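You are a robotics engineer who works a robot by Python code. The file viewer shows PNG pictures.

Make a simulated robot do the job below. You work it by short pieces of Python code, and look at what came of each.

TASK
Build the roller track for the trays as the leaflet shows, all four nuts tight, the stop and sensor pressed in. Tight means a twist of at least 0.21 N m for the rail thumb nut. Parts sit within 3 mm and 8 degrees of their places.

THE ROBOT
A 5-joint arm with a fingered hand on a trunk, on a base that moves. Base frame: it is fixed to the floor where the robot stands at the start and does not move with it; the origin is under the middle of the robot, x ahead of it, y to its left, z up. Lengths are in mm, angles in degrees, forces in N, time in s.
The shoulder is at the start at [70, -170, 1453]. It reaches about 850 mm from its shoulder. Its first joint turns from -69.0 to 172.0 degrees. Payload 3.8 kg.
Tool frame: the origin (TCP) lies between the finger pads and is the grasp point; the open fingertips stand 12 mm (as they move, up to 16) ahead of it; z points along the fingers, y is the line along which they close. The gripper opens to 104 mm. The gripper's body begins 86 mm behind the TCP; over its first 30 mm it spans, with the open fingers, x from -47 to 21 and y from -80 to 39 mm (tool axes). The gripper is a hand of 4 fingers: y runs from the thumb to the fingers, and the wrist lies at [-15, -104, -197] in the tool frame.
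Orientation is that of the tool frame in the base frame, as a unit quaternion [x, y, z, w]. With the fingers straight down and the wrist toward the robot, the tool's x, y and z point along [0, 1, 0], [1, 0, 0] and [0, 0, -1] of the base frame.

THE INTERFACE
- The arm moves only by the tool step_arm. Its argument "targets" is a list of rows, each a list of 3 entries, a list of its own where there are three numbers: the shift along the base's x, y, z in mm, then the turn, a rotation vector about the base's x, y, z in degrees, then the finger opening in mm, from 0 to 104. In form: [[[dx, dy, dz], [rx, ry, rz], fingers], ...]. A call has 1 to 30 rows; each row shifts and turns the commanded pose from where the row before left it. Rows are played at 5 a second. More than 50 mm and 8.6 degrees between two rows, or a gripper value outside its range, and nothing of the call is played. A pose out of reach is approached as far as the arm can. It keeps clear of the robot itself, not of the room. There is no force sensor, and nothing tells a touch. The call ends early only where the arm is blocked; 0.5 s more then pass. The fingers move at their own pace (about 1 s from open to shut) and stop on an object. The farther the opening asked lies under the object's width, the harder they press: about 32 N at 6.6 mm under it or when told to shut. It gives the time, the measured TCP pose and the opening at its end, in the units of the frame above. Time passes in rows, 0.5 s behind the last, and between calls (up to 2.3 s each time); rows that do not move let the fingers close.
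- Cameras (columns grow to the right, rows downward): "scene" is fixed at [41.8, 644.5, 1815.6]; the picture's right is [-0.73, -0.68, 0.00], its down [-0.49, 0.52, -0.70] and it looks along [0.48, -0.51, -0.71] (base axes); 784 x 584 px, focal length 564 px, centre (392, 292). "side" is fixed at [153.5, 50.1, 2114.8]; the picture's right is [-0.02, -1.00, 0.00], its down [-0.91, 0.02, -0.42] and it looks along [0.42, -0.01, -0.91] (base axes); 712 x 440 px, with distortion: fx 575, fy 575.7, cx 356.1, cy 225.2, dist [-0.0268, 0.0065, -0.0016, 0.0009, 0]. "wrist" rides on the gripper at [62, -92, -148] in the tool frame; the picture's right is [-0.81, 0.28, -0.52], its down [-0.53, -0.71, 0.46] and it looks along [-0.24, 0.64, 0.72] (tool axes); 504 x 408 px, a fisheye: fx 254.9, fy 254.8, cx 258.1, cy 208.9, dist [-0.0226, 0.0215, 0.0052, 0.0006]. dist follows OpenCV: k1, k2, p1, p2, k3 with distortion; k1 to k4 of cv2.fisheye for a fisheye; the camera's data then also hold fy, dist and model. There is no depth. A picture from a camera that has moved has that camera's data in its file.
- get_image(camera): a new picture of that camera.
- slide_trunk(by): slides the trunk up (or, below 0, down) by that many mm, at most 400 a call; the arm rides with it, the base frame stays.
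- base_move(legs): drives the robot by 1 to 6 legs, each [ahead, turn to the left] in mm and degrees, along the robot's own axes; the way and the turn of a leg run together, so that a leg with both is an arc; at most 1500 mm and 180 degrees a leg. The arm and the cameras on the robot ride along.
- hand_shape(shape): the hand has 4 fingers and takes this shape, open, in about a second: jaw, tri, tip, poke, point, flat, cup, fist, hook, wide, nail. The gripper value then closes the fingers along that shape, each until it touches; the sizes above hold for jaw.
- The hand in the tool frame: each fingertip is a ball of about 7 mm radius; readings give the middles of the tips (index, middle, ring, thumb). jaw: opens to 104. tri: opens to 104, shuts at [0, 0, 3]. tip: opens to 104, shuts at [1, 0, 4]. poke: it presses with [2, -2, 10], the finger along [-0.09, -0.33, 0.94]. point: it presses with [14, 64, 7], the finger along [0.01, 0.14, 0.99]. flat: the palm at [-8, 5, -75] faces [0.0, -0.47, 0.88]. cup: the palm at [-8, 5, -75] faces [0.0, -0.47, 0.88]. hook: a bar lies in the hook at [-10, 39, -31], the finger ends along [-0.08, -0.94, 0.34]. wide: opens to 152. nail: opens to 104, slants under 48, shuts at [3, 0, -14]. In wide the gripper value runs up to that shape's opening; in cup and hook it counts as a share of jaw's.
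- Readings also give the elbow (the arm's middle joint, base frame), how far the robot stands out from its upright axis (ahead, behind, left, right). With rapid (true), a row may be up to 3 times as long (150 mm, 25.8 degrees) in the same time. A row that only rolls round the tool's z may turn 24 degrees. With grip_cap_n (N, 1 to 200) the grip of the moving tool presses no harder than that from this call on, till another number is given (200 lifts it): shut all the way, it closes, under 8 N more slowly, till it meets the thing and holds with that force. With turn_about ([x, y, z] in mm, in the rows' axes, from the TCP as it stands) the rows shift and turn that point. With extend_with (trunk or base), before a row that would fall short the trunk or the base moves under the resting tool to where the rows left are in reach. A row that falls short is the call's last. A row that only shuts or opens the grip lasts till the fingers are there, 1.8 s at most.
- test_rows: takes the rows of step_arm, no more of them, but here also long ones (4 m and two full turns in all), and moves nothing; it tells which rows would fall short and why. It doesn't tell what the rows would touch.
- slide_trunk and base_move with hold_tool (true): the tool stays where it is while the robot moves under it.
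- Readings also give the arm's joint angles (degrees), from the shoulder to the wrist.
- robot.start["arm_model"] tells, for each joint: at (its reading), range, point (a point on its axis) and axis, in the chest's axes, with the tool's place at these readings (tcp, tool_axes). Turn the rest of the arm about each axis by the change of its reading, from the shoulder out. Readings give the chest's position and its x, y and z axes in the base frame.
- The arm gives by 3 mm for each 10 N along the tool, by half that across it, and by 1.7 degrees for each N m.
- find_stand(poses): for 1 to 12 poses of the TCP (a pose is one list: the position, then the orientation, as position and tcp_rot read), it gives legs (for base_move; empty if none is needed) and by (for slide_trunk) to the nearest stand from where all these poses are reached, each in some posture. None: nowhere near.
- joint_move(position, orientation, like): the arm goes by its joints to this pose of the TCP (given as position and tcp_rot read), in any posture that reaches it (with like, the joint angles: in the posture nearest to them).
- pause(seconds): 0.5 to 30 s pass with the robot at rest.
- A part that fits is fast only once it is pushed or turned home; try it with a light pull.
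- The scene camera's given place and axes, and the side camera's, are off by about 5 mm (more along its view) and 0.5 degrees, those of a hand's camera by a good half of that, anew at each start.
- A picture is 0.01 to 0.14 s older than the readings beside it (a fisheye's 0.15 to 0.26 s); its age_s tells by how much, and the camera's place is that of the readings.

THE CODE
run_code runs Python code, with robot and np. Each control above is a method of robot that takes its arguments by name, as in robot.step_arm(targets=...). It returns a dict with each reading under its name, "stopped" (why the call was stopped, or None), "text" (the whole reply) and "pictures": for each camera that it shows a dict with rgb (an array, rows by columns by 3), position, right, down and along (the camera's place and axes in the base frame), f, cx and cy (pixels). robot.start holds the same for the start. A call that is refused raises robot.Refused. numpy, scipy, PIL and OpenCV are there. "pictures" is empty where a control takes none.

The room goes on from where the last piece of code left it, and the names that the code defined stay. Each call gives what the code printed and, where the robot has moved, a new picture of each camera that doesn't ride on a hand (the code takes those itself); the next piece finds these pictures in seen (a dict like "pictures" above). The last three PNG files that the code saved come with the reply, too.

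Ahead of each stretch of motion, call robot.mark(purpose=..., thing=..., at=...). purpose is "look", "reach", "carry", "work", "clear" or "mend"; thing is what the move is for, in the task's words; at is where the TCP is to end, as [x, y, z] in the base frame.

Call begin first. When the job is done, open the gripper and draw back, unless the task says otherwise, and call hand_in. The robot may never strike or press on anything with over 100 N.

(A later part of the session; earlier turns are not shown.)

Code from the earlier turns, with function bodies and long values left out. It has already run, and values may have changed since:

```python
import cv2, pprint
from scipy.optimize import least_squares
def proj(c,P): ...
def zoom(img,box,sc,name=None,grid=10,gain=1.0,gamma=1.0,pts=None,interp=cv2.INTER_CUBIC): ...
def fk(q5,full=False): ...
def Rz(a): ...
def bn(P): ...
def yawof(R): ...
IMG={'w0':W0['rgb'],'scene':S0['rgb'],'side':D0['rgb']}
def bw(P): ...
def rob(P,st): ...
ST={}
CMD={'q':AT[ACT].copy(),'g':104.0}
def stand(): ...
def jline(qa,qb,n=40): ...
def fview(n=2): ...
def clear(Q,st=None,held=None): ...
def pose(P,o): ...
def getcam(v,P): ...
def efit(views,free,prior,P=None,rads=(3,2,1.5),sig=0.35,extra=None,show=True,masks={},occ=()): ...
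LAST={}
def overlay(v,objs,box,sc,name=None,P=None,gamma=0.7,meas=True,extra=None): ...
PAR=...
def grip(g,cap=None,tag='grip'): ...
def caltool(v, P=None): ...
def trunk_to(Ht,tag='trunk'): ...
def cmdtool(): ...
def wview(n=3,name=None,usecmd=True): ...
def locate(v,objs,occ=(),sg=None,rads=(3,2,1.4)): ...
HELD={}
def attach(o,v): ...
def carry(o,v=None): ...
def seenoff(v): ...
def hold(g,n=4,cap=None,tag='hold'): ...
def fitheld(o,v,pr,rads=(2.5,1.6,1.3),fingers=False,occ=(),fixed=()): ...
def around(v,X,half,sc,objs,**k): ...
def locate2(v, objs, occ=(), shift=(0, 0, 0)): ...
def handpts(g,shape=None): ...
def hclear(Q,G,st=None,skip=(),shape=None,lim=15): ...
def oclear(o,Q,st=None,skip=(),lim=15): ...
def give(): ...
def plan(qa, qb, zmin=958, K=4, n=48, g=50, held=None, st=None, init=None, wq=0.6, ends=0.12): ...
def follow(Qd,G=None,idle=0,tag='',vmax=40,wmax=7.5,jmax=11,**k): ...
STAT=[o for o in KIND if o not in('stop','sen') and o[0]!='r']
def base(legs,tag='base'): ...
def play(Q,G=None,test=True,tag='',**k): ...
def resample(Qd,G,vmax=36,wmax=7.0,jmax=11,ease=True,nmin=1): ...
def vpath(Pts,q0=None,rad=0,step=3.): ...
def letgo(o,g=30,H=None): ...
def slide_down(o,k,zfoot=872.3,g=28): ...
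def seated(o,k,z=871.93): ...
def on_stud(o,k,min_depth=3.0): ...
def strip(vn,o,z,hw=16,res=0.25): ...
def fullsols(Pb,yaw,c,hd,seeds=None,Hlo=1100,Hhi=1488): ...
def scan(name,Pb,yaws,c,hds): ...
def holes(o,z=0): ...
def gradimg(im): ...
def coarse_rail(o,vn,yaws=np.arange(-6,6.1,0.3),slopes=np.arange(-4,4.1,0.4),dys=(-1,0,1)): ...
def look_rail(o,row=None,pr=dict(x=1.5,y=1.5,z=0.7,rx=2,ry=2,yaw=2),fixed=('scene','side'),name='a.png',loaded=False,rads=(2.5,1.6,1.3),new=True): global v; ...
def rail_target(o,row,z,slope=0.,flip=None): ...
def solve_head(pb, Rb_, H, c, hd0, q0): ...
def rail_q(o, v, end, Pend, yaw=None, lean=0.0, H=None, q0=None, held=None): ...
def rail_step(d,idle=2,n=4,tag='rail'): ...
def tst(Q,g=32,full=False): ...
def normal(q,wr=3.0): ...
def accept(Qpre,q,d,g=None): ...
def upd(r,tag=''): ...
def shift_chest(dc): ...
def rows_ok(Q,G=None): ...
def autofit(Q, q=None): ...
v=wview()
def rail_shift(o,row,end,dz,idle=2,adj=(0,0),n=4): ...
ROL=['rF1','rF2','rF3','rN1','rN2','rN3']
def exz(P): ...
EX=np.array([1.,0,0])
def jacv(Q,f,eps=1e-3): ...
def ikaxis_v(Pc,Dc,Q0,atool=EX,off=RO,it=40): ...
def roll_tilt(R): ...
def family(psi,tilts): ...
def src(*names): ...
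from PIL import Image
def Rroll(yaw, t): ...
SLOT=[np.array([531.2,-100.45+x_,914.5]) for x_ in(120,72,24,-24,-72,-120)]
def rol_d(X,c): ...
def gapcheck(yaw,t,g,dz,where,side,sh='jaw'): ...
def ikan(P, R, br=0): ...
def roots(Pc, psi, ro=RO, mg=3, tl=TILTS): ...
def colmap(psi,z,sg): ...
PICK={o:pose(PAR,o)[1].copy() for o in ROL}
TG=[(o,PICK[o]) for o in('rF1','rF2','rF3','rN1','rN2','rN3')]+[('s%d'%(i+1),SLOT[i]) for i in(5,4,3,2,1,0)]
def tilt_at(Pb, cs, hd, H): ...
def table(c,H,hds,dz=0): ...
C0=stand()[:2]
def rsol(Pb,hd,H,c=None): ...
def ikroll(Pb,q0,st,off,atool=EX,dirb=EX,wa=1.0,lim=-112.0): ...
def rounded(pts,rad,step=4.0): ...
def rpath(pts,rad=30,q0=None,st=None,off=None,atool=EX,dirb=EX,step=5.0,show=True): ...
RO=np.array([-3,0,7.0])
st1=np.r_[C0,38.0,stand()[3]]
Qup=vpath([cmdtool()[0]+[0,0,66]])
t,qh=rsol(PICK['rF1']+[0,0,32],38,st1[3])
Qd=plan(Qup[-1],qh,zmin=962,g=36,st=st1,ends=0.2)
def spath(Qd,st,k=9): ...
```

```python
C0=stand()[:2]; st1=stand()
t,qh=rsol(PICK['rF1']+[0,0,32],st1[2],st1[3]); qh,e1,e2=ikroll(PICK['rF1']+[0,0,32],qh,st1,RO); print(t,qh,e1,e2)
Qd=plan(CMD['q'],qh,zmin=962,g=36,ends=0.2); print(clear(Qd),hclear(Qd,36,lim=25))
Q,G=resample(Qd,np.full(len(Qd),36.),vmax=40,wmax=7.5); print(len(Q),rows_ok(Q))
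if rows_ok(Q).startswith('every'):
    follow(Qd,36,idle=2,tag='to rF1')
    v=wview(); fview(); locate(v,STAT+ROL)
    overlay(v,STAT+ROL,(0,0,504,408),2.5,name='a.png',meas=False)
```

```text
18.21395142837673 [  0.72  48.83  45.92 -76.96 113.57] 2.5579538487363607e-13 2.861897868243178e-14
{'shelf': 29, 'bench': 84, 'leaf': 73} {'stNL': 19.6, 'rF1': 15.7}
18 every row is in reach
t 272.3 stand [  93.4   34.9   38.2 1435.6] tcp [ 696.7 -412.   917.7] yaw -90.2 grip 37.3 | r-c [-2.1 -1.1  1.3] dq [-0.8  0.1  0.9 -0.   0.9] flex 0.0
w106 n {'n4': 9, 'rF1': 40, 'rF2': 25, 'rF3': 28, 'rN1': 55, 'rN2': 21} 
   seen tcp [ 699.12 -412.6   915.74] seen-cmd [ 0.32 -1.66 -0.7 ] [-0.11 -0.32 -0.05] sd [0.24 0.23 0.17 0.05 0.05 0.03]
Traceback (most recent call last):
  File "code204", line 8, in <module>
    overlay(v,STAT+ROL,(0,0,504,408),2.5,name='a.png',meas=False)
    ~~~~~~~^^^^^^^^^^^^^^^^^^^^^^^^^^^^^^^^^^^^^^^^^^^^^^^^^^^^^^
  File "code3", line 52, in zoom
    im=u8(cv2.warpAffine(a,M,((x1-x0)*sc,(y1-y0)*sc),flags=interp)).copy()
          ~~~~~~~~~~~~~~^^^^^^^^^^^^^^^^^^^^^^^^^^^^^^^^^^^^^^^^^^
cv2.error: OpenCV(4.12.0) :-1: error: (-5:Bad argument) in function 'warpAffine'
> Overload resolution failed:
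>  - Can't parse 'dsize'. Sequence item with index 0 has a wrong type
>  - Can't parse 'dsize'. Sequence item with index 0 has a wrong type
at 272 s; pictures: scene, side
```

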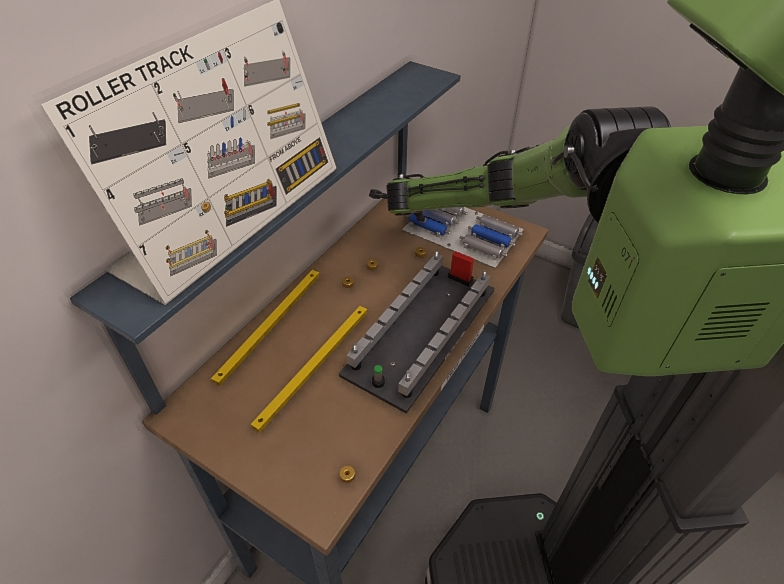

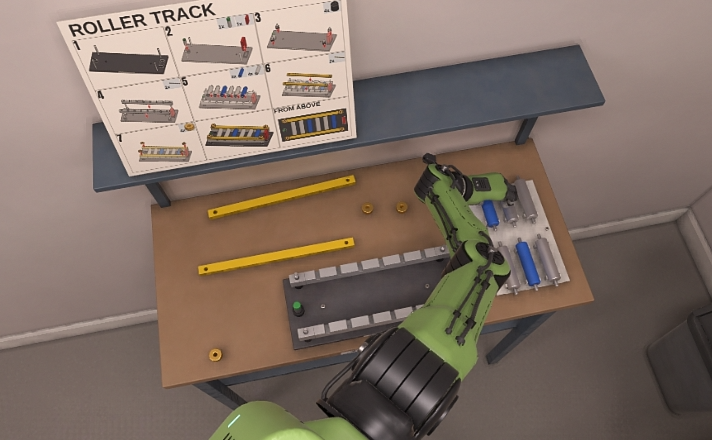

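```python
overlay(v,STAT+ROL,(0,0,504,408),2,name='a.png',meas=False)
around(v,PICK['rF1'],90,6,ROL,name='b.png')
u=proj(getcam(v,PAR),PICK['rF1'])[0].round().astype(int); zoom(IMG[v],(u[0]-90,u[1]-90,u[0]+90,u[1]+90),6,name='c.png',grid=0) 
print(ST['fingertips'], ST['q'], CMD['q'])
```

```text
[[6.0, 24.6, 3.6], [-10.8, 24.8, 2.7], [-26.9, 26.2, -0.1], [0.3, -25.4, 2.4]] [ -0.1  48.9  46.8 -77.  114.5] [  0.72  48.83  45.92 -76.96 113.57]
at 272 s; pictures: a.png, b.png, c.png
```

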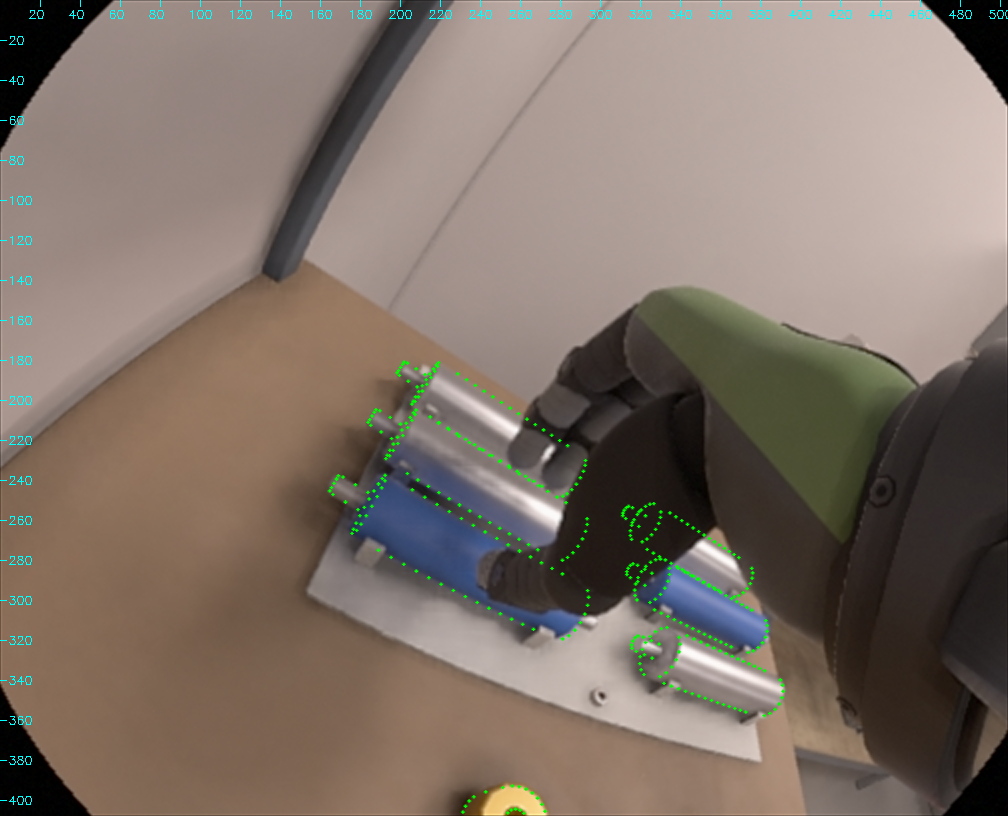

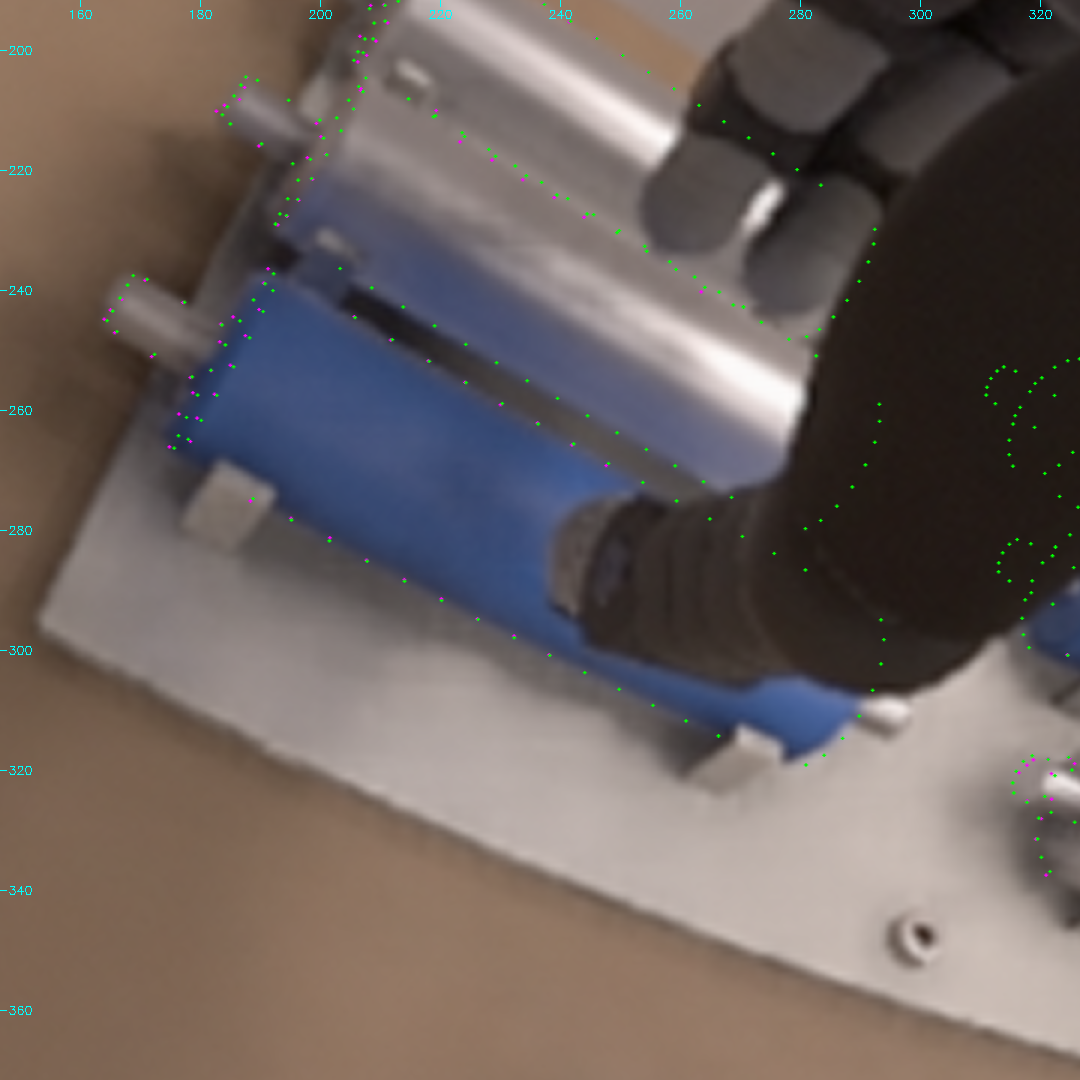

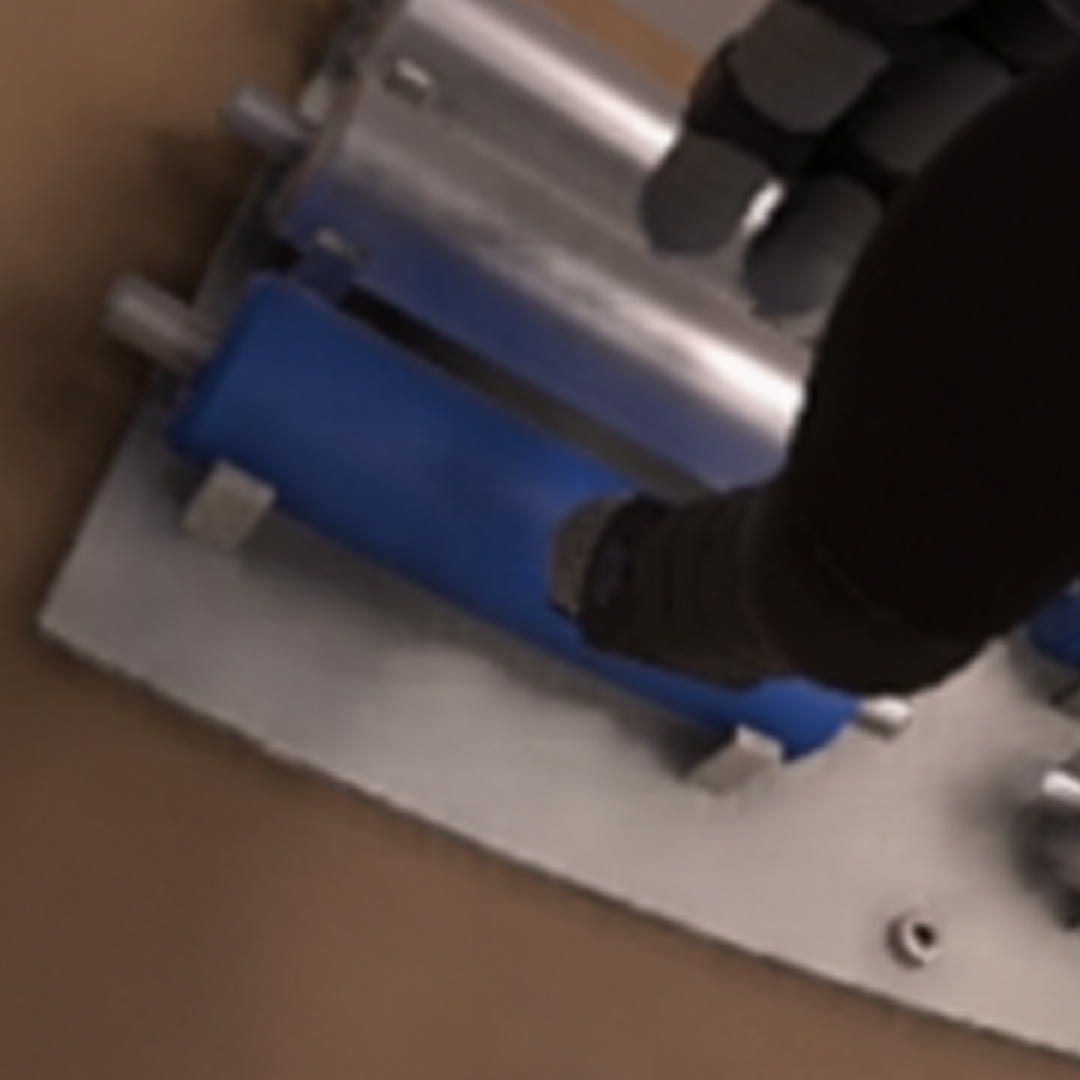

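```python
TRAY=list(ROL)
def refine_roller(o):
    t0=pose(PAR,o)[1].copy(); ks=[o+'.x',o+'.y',o+'.yaw']
    efit({v:[o]},ks,dict(zip(ks,(1.0,1.0,0.4))),rads=(2.5,1.6,1.3)); t=pose(PAR,o)[1]; n=sum(len(m[0]) for m in LAST['M'][v].values())
    print(o,'moved',(t-t0).round(2),'yaw %.2f'%PAR[o+'.yaw'],n); return np.linalg.norm(t-t0)<2 and n>15
def down_to_roller(o,ro=None,g=36,cap=15,go=True):
    ro=RO if ro is None else ro; dp,dR=seenoff(v); Ro,to=pose(PAR,o); ax=Ro[:,0]*np.sign(Ro[0,0])
    Qd=rpath([to-dp],off=ro,dirb=dR.T@ax,step=3); st=stand()+np.r_[dp[:2],0,dp[2]]
    print(hclear(Qd,g,st,lim=8))
    Q,G=resample(Qd,np.full(len(Qd),g),vmax=13); Q=np.vstack([Q,Q[-1:]]); G=np.r_[G,g-4]
    ok=rows_ok(Q,G); print(len(Q),ok)
    if go and ok.startswith('every'):
        play(Q,G,tag='down to '+o,grip_cap_n=cap); grip(0,cap); hold(0,1); return True
    return Qd
if refine_roller('rF1'):
    res=down_to_roller('rF1',ro=np.array([-3,0,6.0]))
    if res is True:
        v=wview(); locate(v,STAT+[o for o in TRAY if o!='rF1'],occ=('rF1',)); around(v,PICK['rF1'],110,5,ROL,name='a.png')
```

```text
fit n=43 med|r|=0.20 rF1.x=696.52(0.10) rF1.y=-413.28(0.13) rF1.yaw=0.11(0.19)
rF1 moved [ 0.72 -0.16  0.  ] yaw 0.11 43
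path 11 miss 0.00 axis 0.0 end 0.00 q end [  7.1  46.6  33.4 -67.  110.4] tilt 13.5
{'rF1': 3.4, 'rF2': 2.7, 'bench': 4.5}
5 every row is in reach
t 274.4 stand [  93.4   34.9   38.2 1435.6] tcp [ 697.1 -410.7  885.9] yaw -90.0 grip 31.3 | r-c [-2.1 -0.5  1.6] dq [-0.7 -0.   1.  -0.5  0.9] flex 0.0
t 275.4 stand [  93.4   34.9   38.2 1435.6] tcp [ 697.3 -410.7  886.3] yaw -89.9 grip 20.7 | r-c [-1.9 -0.5  2. ] dq [-0.8 -0.   1.1 -0.5  0.8] flex 0.0
tips [[5.3, 17.1, 3.7], [-11.0, 16.8, 3.6], [-28.3, 15.7, 0.6], [0.4, -19.0, 3.0]]
t 275.8 stand [  93.4   34.9   38.2 1435.6] tcp [ 698.7 -410.6  885.9] yaw -89.7 grip 19.2 | r-c [-0.5 -0.4  1.6] dq [-1.   0.1  1.4 -0.6  0.8] flex 0.2
tips [[6.6, 17.1, 3.7], [-11.0, 16.8, 3.6], [-28.1, 16.0, 0.1], [0.4, -19.0, 3.0]]
w107 n {'n4': 16, 'rF2': 27, 'rF3': 27, 'rN1': 46, 'rN2': 4} 
   seen tcp [ 700.19 -411.22  884.95] seen-cmd [ 0.97 -1.01  0.63] [-0.16 -0.19 -0.07] sd [0.21 0.26 0.16 0.06 0.05 0.04]
at 276 s; pictures: scene, side, a.png
```

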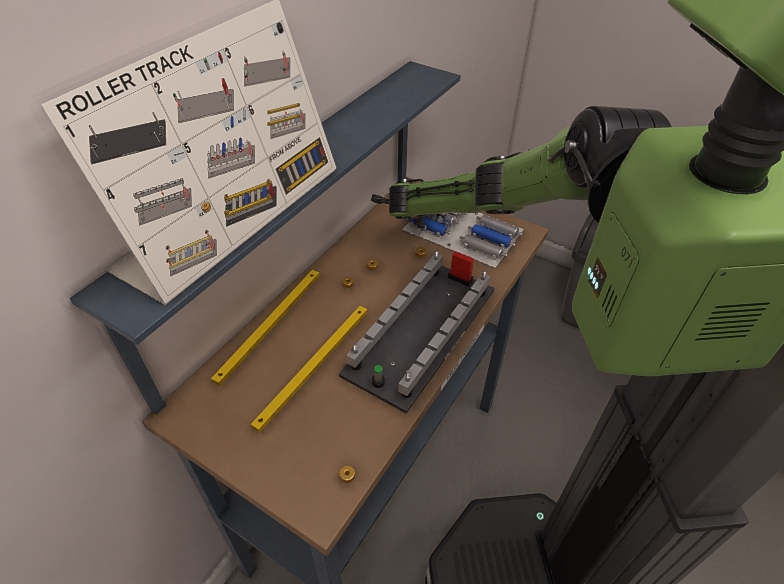

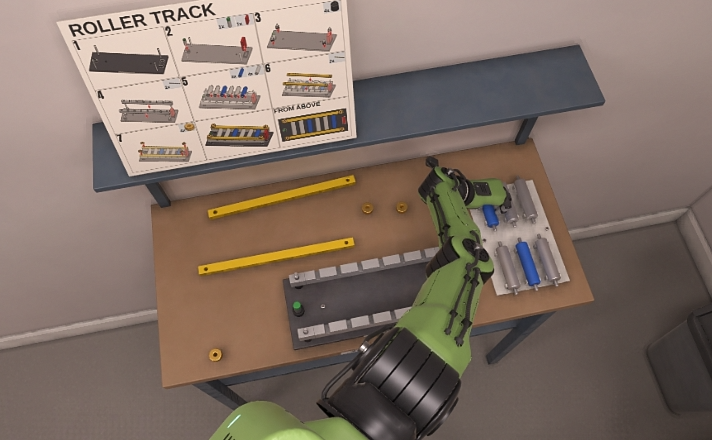

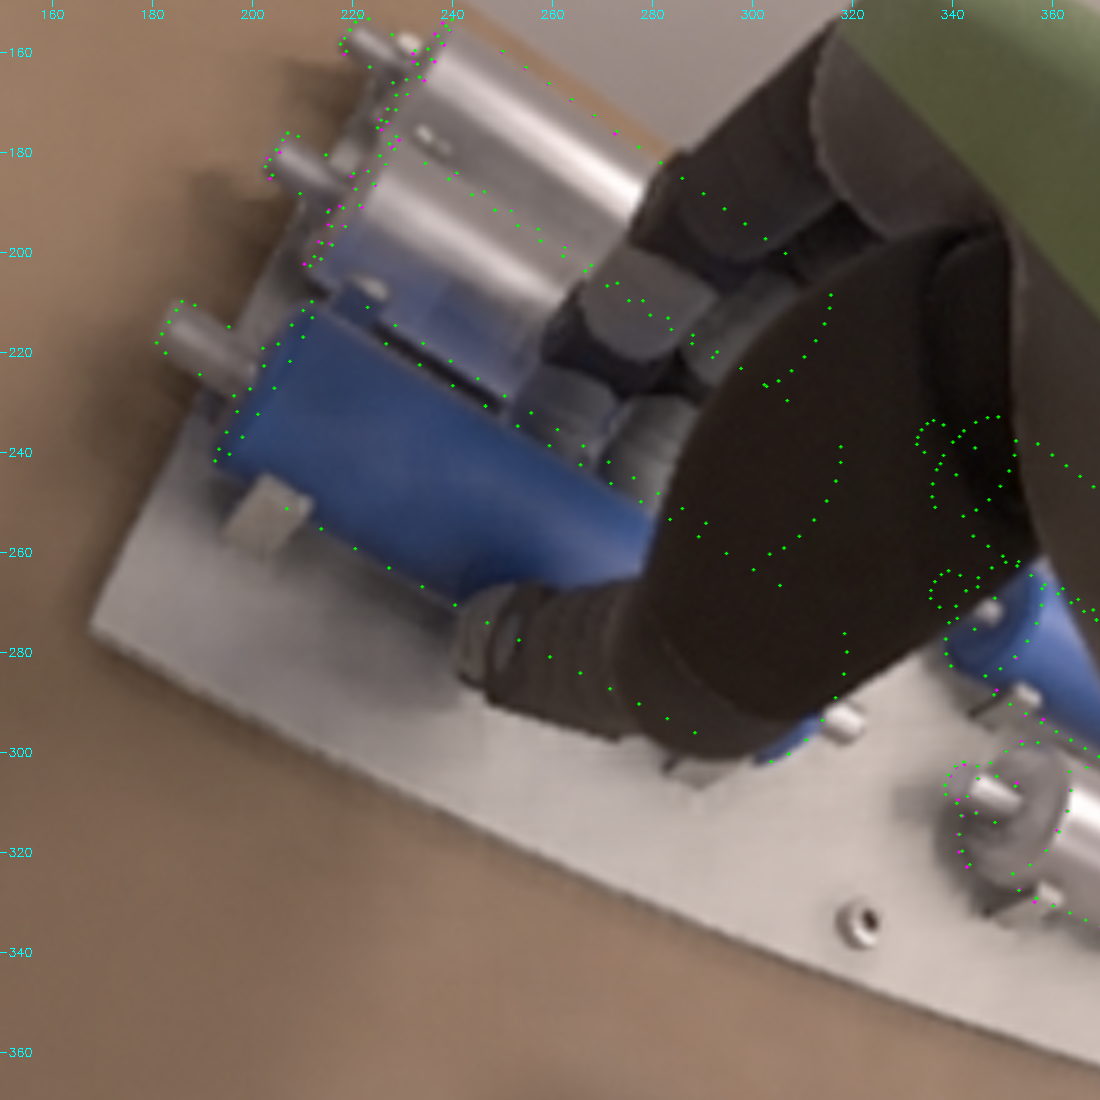

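```python
o='rF1'; TRAY.remove(o)
fitheld(o,v,dict(x=1,y=1,z=0.3,yaw=0.5,ry=0.3),fingers=True); attach(o,v)
print(clear(CMD['q'],stand()+[0,0,0,50]))
robot.mark(purpose='carry',thing='blue roller',at=bw(SLOT[5]+[3,1,7]).round(0).tolist())
trunk_to(1486.5); print(ST['fingertips'])
def look_roller(o,k=None,name='a.png',pr=dict(x=1.5,y=1.0,z=1.0,yaw=1.5,ry=1.5),loaded=False,fixed=(),half=110):
    global v
    v=wview(); fview(); carry(o); (locate2 if loaded else locate)(v,STAT+TRAY,occ=(o,)); carry(o,v); t0=pose(PAR,o)[1].copy()
    fitheld(o,v,pr,fingers=True,fixed=fixed); attach(o,v); Ro,to=pose(PAR,o); ax=Ro[:,0]*np.sign(Ro[0,0])
    print('   moved in hand',(to-t0).round(2),'axis yaw %.2f slope %.2f'%(np.degrees(ax[1]),np.degrees(ax[2])),'in tool',HELD[o][1].round(1),'give %.1f'%give())
    if k is not None: print('   roller - slot',(to-SLOT[k]).round(2),'ends',(to+62*ax-SLOT[k]-[62,0,0]).round(1),(to-62*ax-SLOT[k]+[62,0,0]).round(1))
    a=around(v,to,half,int(960/2/half),[o,'g1','g2'],meas=True); b=np.vstack([around('scene_now',to,40,6,[o],meas=False),around('side_now',to,40,6,[o],meas=False)])
    Image.fromarray(np.hstack([cv2.resize(a,(960,960)),b])).save(name)
look_roller(o)
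```

```text
fit n=31 med|r|=0.31 rF1.x=697.29(0.11) rF1.y=-413.25(0.36) rF1.z=15.88(0.28) rF1.yaw=0.50(0.34) rF1.ry=0.08(0.26)
held rF1 origin in tool [-2.89  0.28  7.41] axis z in tool [ -0.05  13.52 -55.68] x-axis angle -0.39
{'shelf': 28}
t 277.0 stand [  93.5   34.5   38.2 1485.9] tcp [ 696.4 -410.1  935.4] yaw -89.9 grip 18.7 | r-c [-2.8  0.1  0.8] dq [-0.7 -0.1  1.  -0.4  0.8] flex -0.2
[[5.2, 17.0, 4.7], [-11.0, 16.8, 3.6], [-27.6, 14.8, 0.1], [1.0, -19.7, 2.8]]
w108 n {'n4': 19, 'rF2': 23, 'rF3': 30, 'rN1': 53, 'rN2': 33, 'rN3': 3} 
   seen tcp [ 699.71 -410.23  935.05] seen-cmd [ 0.49 -0.01  0.43] [-0.06 -0.16 -0.03] sd [0.24 0.29 0.18 0.06 0.05 0.03]
fit n=32 med|r|=0.32 rF1.x=697.06(0.13) rF1.y=-412.11(0.57) rF1.z=64.81(0.63) rF1.yaw=-1.03(0.59) rF1.ry=-1.34(0.58)
held rF1 origin in tool [-2.63 -0.12  8.51] axis z in tool [ -1.51  13.51 -55.67] x-axis angle 1.46
   moved in hand [ 0.26  0.13 -1.16] axis yaw -1.04 slope 1.34 in tool [-2.6 -0.1  8.5] give 0.8
at 277 s; pictures: scene, side, a.png
```

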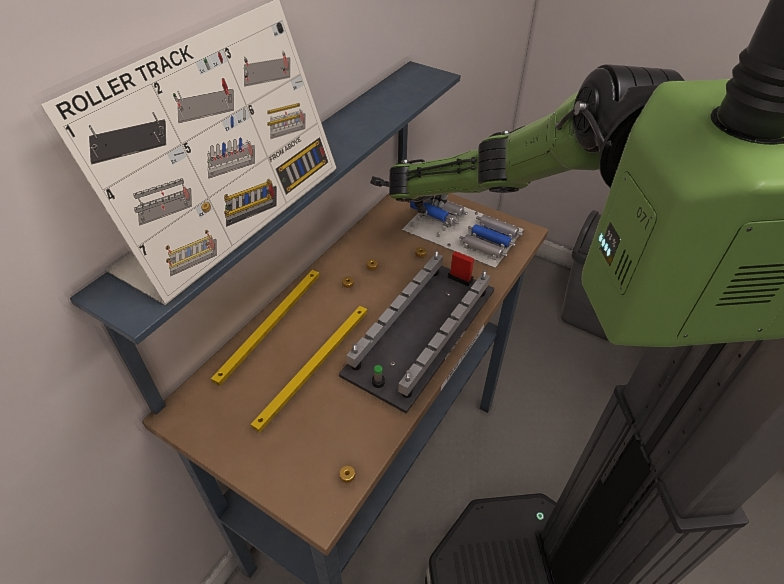

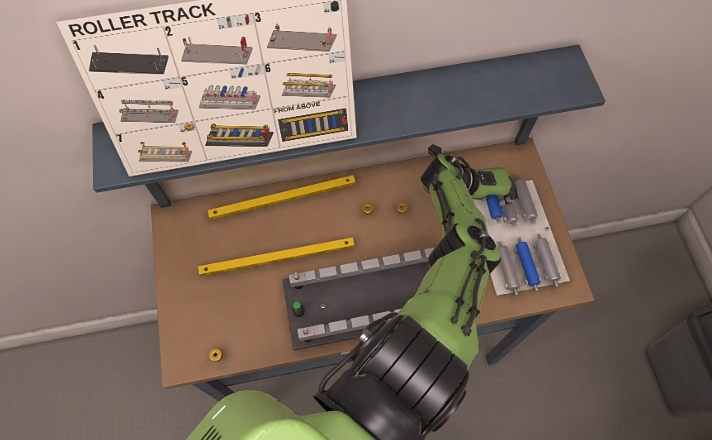

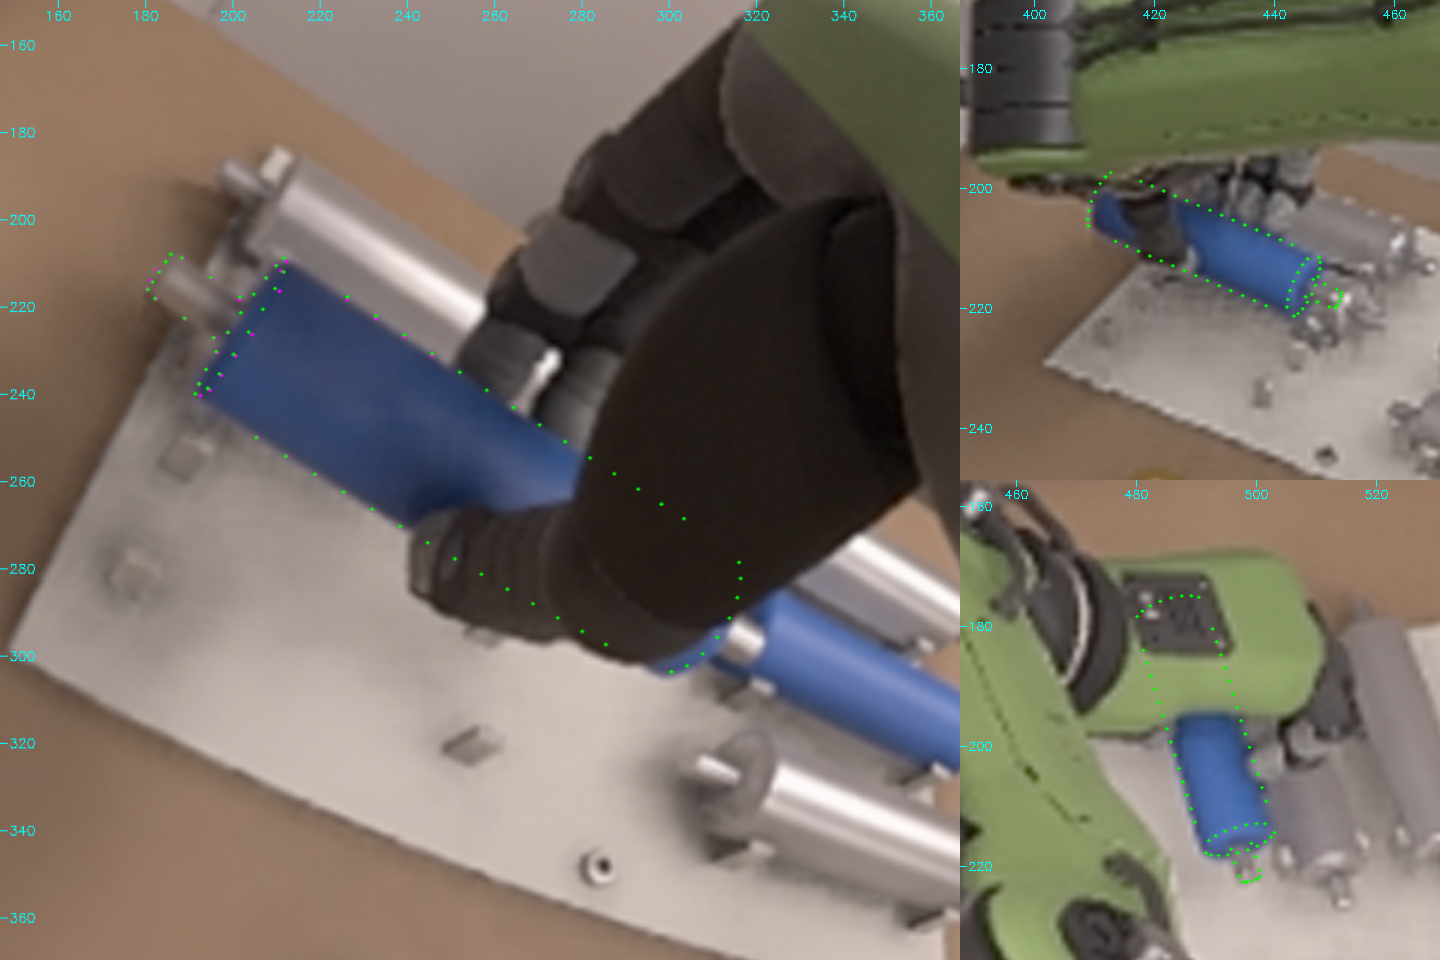

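```python
def hax(o): a=HELD[o][0][:,0]; return a*np.sign(a[0])
def carry_roller(o,k,via=(),zt=971,hover=27,go=True,vmax=36):
    S=SLOT[k]; off=HELD[o][1]; a=hax(o); a=a*0.7+EX*0.3; a/=np.linalg.norm(a)
    pts=list(via)+[np.r_[S[:2],zt],S+[0,0,hover]]
    Qd=rpath(pts,rad=[60]*len(via)+[25],off=off,atool=a)
    n=len(Qd); print(clear(Qd),'hand',hclear(Qd[3:],22,skip=(o,),lim=12),'roller',oclear(o,Qd[6:],lim=12))
    Q,G=resample(Qd,np.zeros(n),vmax=vmax); ok=rows_ok(Q); print(len(Q),ok)
    if go and ok.startswith('every'): follow(Qd,0,idle=2,tag='carry '+o,vmax=vmax); return True
    return Qd
Qd=carry_roller('rF1',5,via=[(628,-345,971)],go=False)
```

```text
path 57 miss 0.15 axis 2.2 end 0.00 q end [ -22.1   35.6   99.8 -109.2  131.1] tilt 10.0
{'shelf': 28} hand {} roller {'stop': 10.3, 'g1': 8.0, 'g2': 7.5}
12 every row is in reach
at 277 s; pictures: scene, side
```

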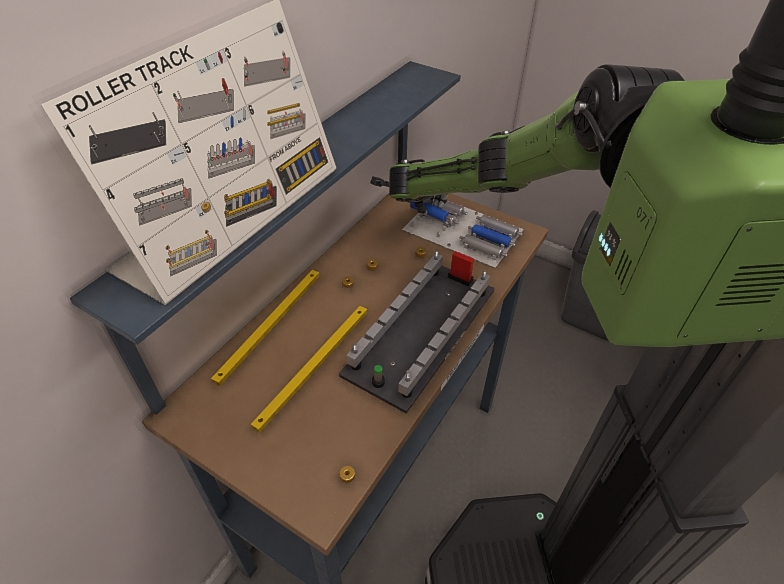

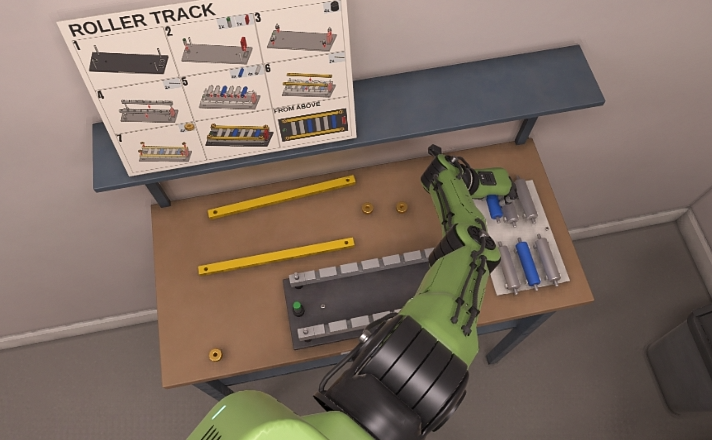

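```python
if carry_roller('rF1',5,via=[(628,-345,974)],zt=974,vmax=30) is True:
    print(ST['fingertips']); look_roller('rF1',5,half=120)
    overlay(v,STAT+['rF1'],(0,0,504,408),2,name='b.png',meas=False)
```

```text
path 58 miss 0.18 axis 2.9 end 0.00 q end [ -22.1   35.6   99.8 -109.2  131.1] tilt 10.0
{'shelf': 28} hand {} roller {'g1': 8.0, 'g2': 7.5}
13 every row is in reach
t 280.4 stand [  93.5   34.5   38.2 1485.9] tcp [ 532.6 -219.   951.4] yaw -89.3 grip 18.6 | r-c [-1.4  0.   1.5] dq [-0.2 -0.1  0.3 -0.   0.6] flex -0.2
[[4.7, 16.1, 4.7], [-11.0, 16.8, 3.6], [-27.6, 14.8, 0.1], [-0.4, -19.1, 3.1]]
w109 n {'plate': 18, 'scR': 9, 'stFR': 13, 'n3': 40, 'n4': 40, 'stop': 7, 'g1': 37, 'g2': 22, 'rF2': 55, 'rF3': 40, 'rN1': 47, 'rN2': 37, 'rN3': 20} 
   seen tcp [ 533.6  -218.17  951.14] seen-cmd [-0.35  0.88  1.28] [ 0.2  -0.16 -0.14] sd [0.15 0.15 0.17 0.02 0.03 0.03]
fit n=37 med|r|=0.30 rF1.x=530.35(0.11) rF1.y=-219.40(0.51) rF1.z=81.16(0.60) rF1.yaw=0.86(0.35) rF1.ry=-0.74(0.37)
held rF1 origin in tool [-3.15 -0.21  8.18] axis z in tool [ -1.62  13.51 -55.66] x-axis angle 0.17
   moved in hand [-0.52  0.14  0.33] axis yaw 0.84 slope 0.79 in tool [-3.2 -0.2  8.2] give 1.5
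   roller - slot [-0.85  1.05 28.6 ] ends [-0.9  2.  29.5] [-0.8  0.1 27.7]
at 280 s; pictures: scene, side, a.png, b.png
```

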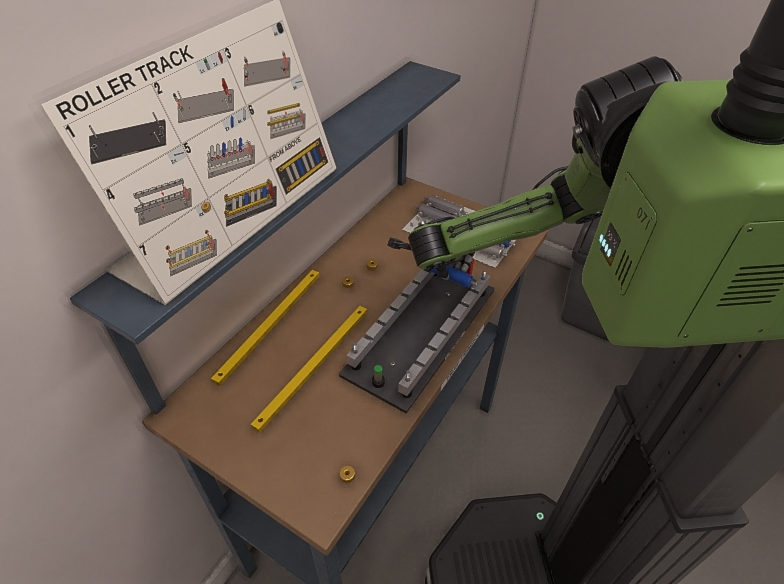

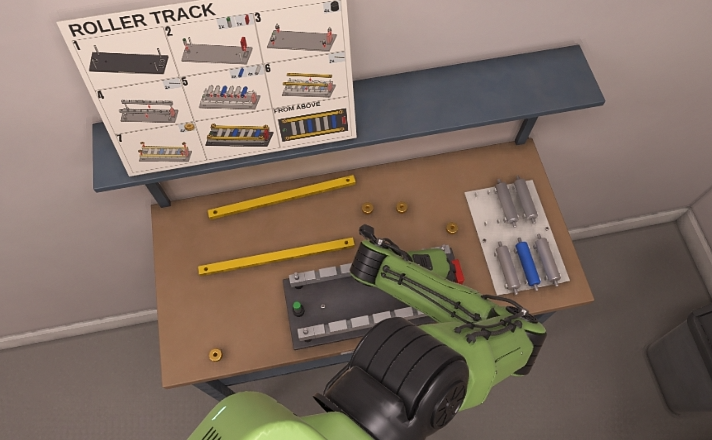

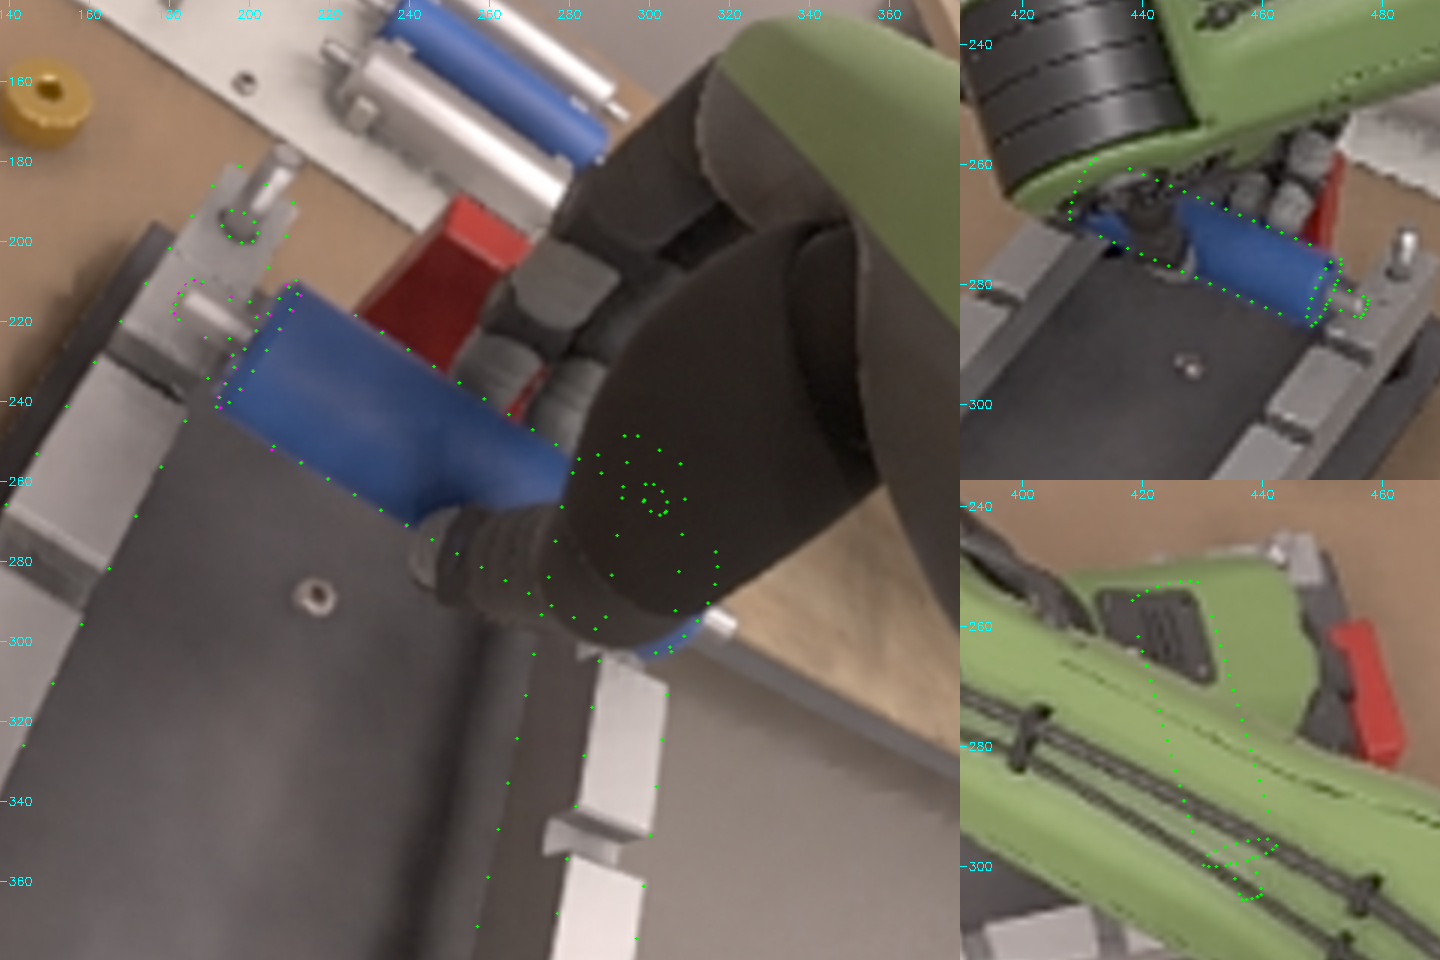

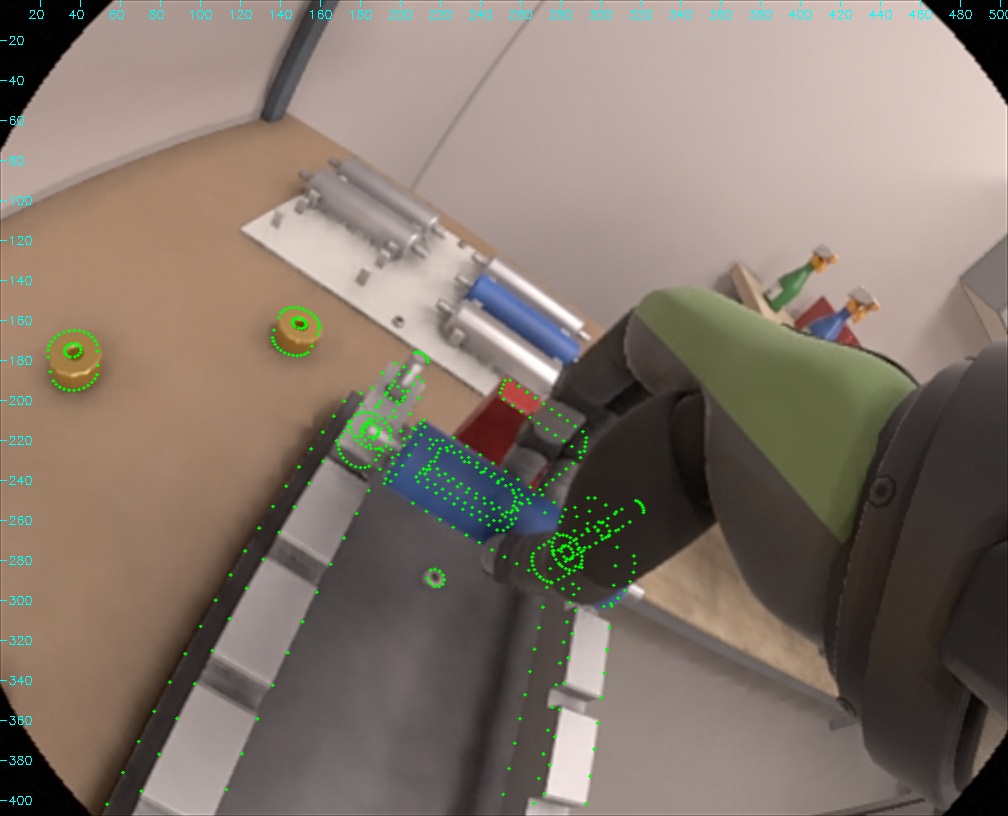

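```python
def notchpts(row,k,w=10.5,d=10):
    o={'F':'g1','N':'g2'}[row]; Ro,to=pose(PAR,o); c=[120,72,24,-24,-72,-120][k]; H=PAR['gH']; W=PAR['gW']/2
    L=[[x,c+sg*w/2,z] for sg in(-1,1) for z in(H,H-d) for x in np.linspace(-W,W,5)]
    return np.array(L)@Ro.T+to
def drawpts(vn,X,box,sc,col=(0,255,0),rad=None,gamma=0.7):
    c=getcam(vn,PAR); im=zoom(IMG[vn],box,sc,gamma=gamma); u=(proj(c,X)-[box[0],box[1]]+0.5)*sc-0.5
    for i,p in enumerate(u):
        r_=1 if rad is None else int(rad[i]*c['f']/np.linalg.norm(X[i]-(bn(c['position']) if abs(c['position'][2])<0 else c['position']))*sc)
        cv2.circle(im,tuple(int(round(x_)) for x_ in p),r_,col,1 if rad is not None else -1)
    return im
X_=np.vstack([notchpts(r_,k) for r_ in'FN' for k in(3,4,5)])
a=drawpts(v,X_,(90,200,210,360),6); b=drawpts(v,X_,(250,280,330,408),6)
Image.fromarray(np.hstack([a,np.pad(b,((0,a.shape[0]-b.shape[0]),(0,0),(0,0)))])).save('a.png')
p,R=caltool(v); P_,rr=handpts(19,'jaw'); Xh=p+P_@R.T
Image.fromarray(np.hstack([drawpts('side_now',Xh[:45],(420,235,480,300),12,rad=rr[:45]),drawpts('scene_now',Xh[:60],(425,240,485,305),12,rad=rr[:60])])).save('b.png')
print(pose(PAR,'stop'),PAR['stopw'],PAR['stoph'])
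```

```text
(array([[ 1.,  0.,  0.],
       [-0.,  1.,  0.],
       [ 0.,  0.,  1.]]), array([ 530.83, -280.39,  872.93])) 14.72550512160307 73.47285154230077
at 280 s; pictures: a.png, b.png
```

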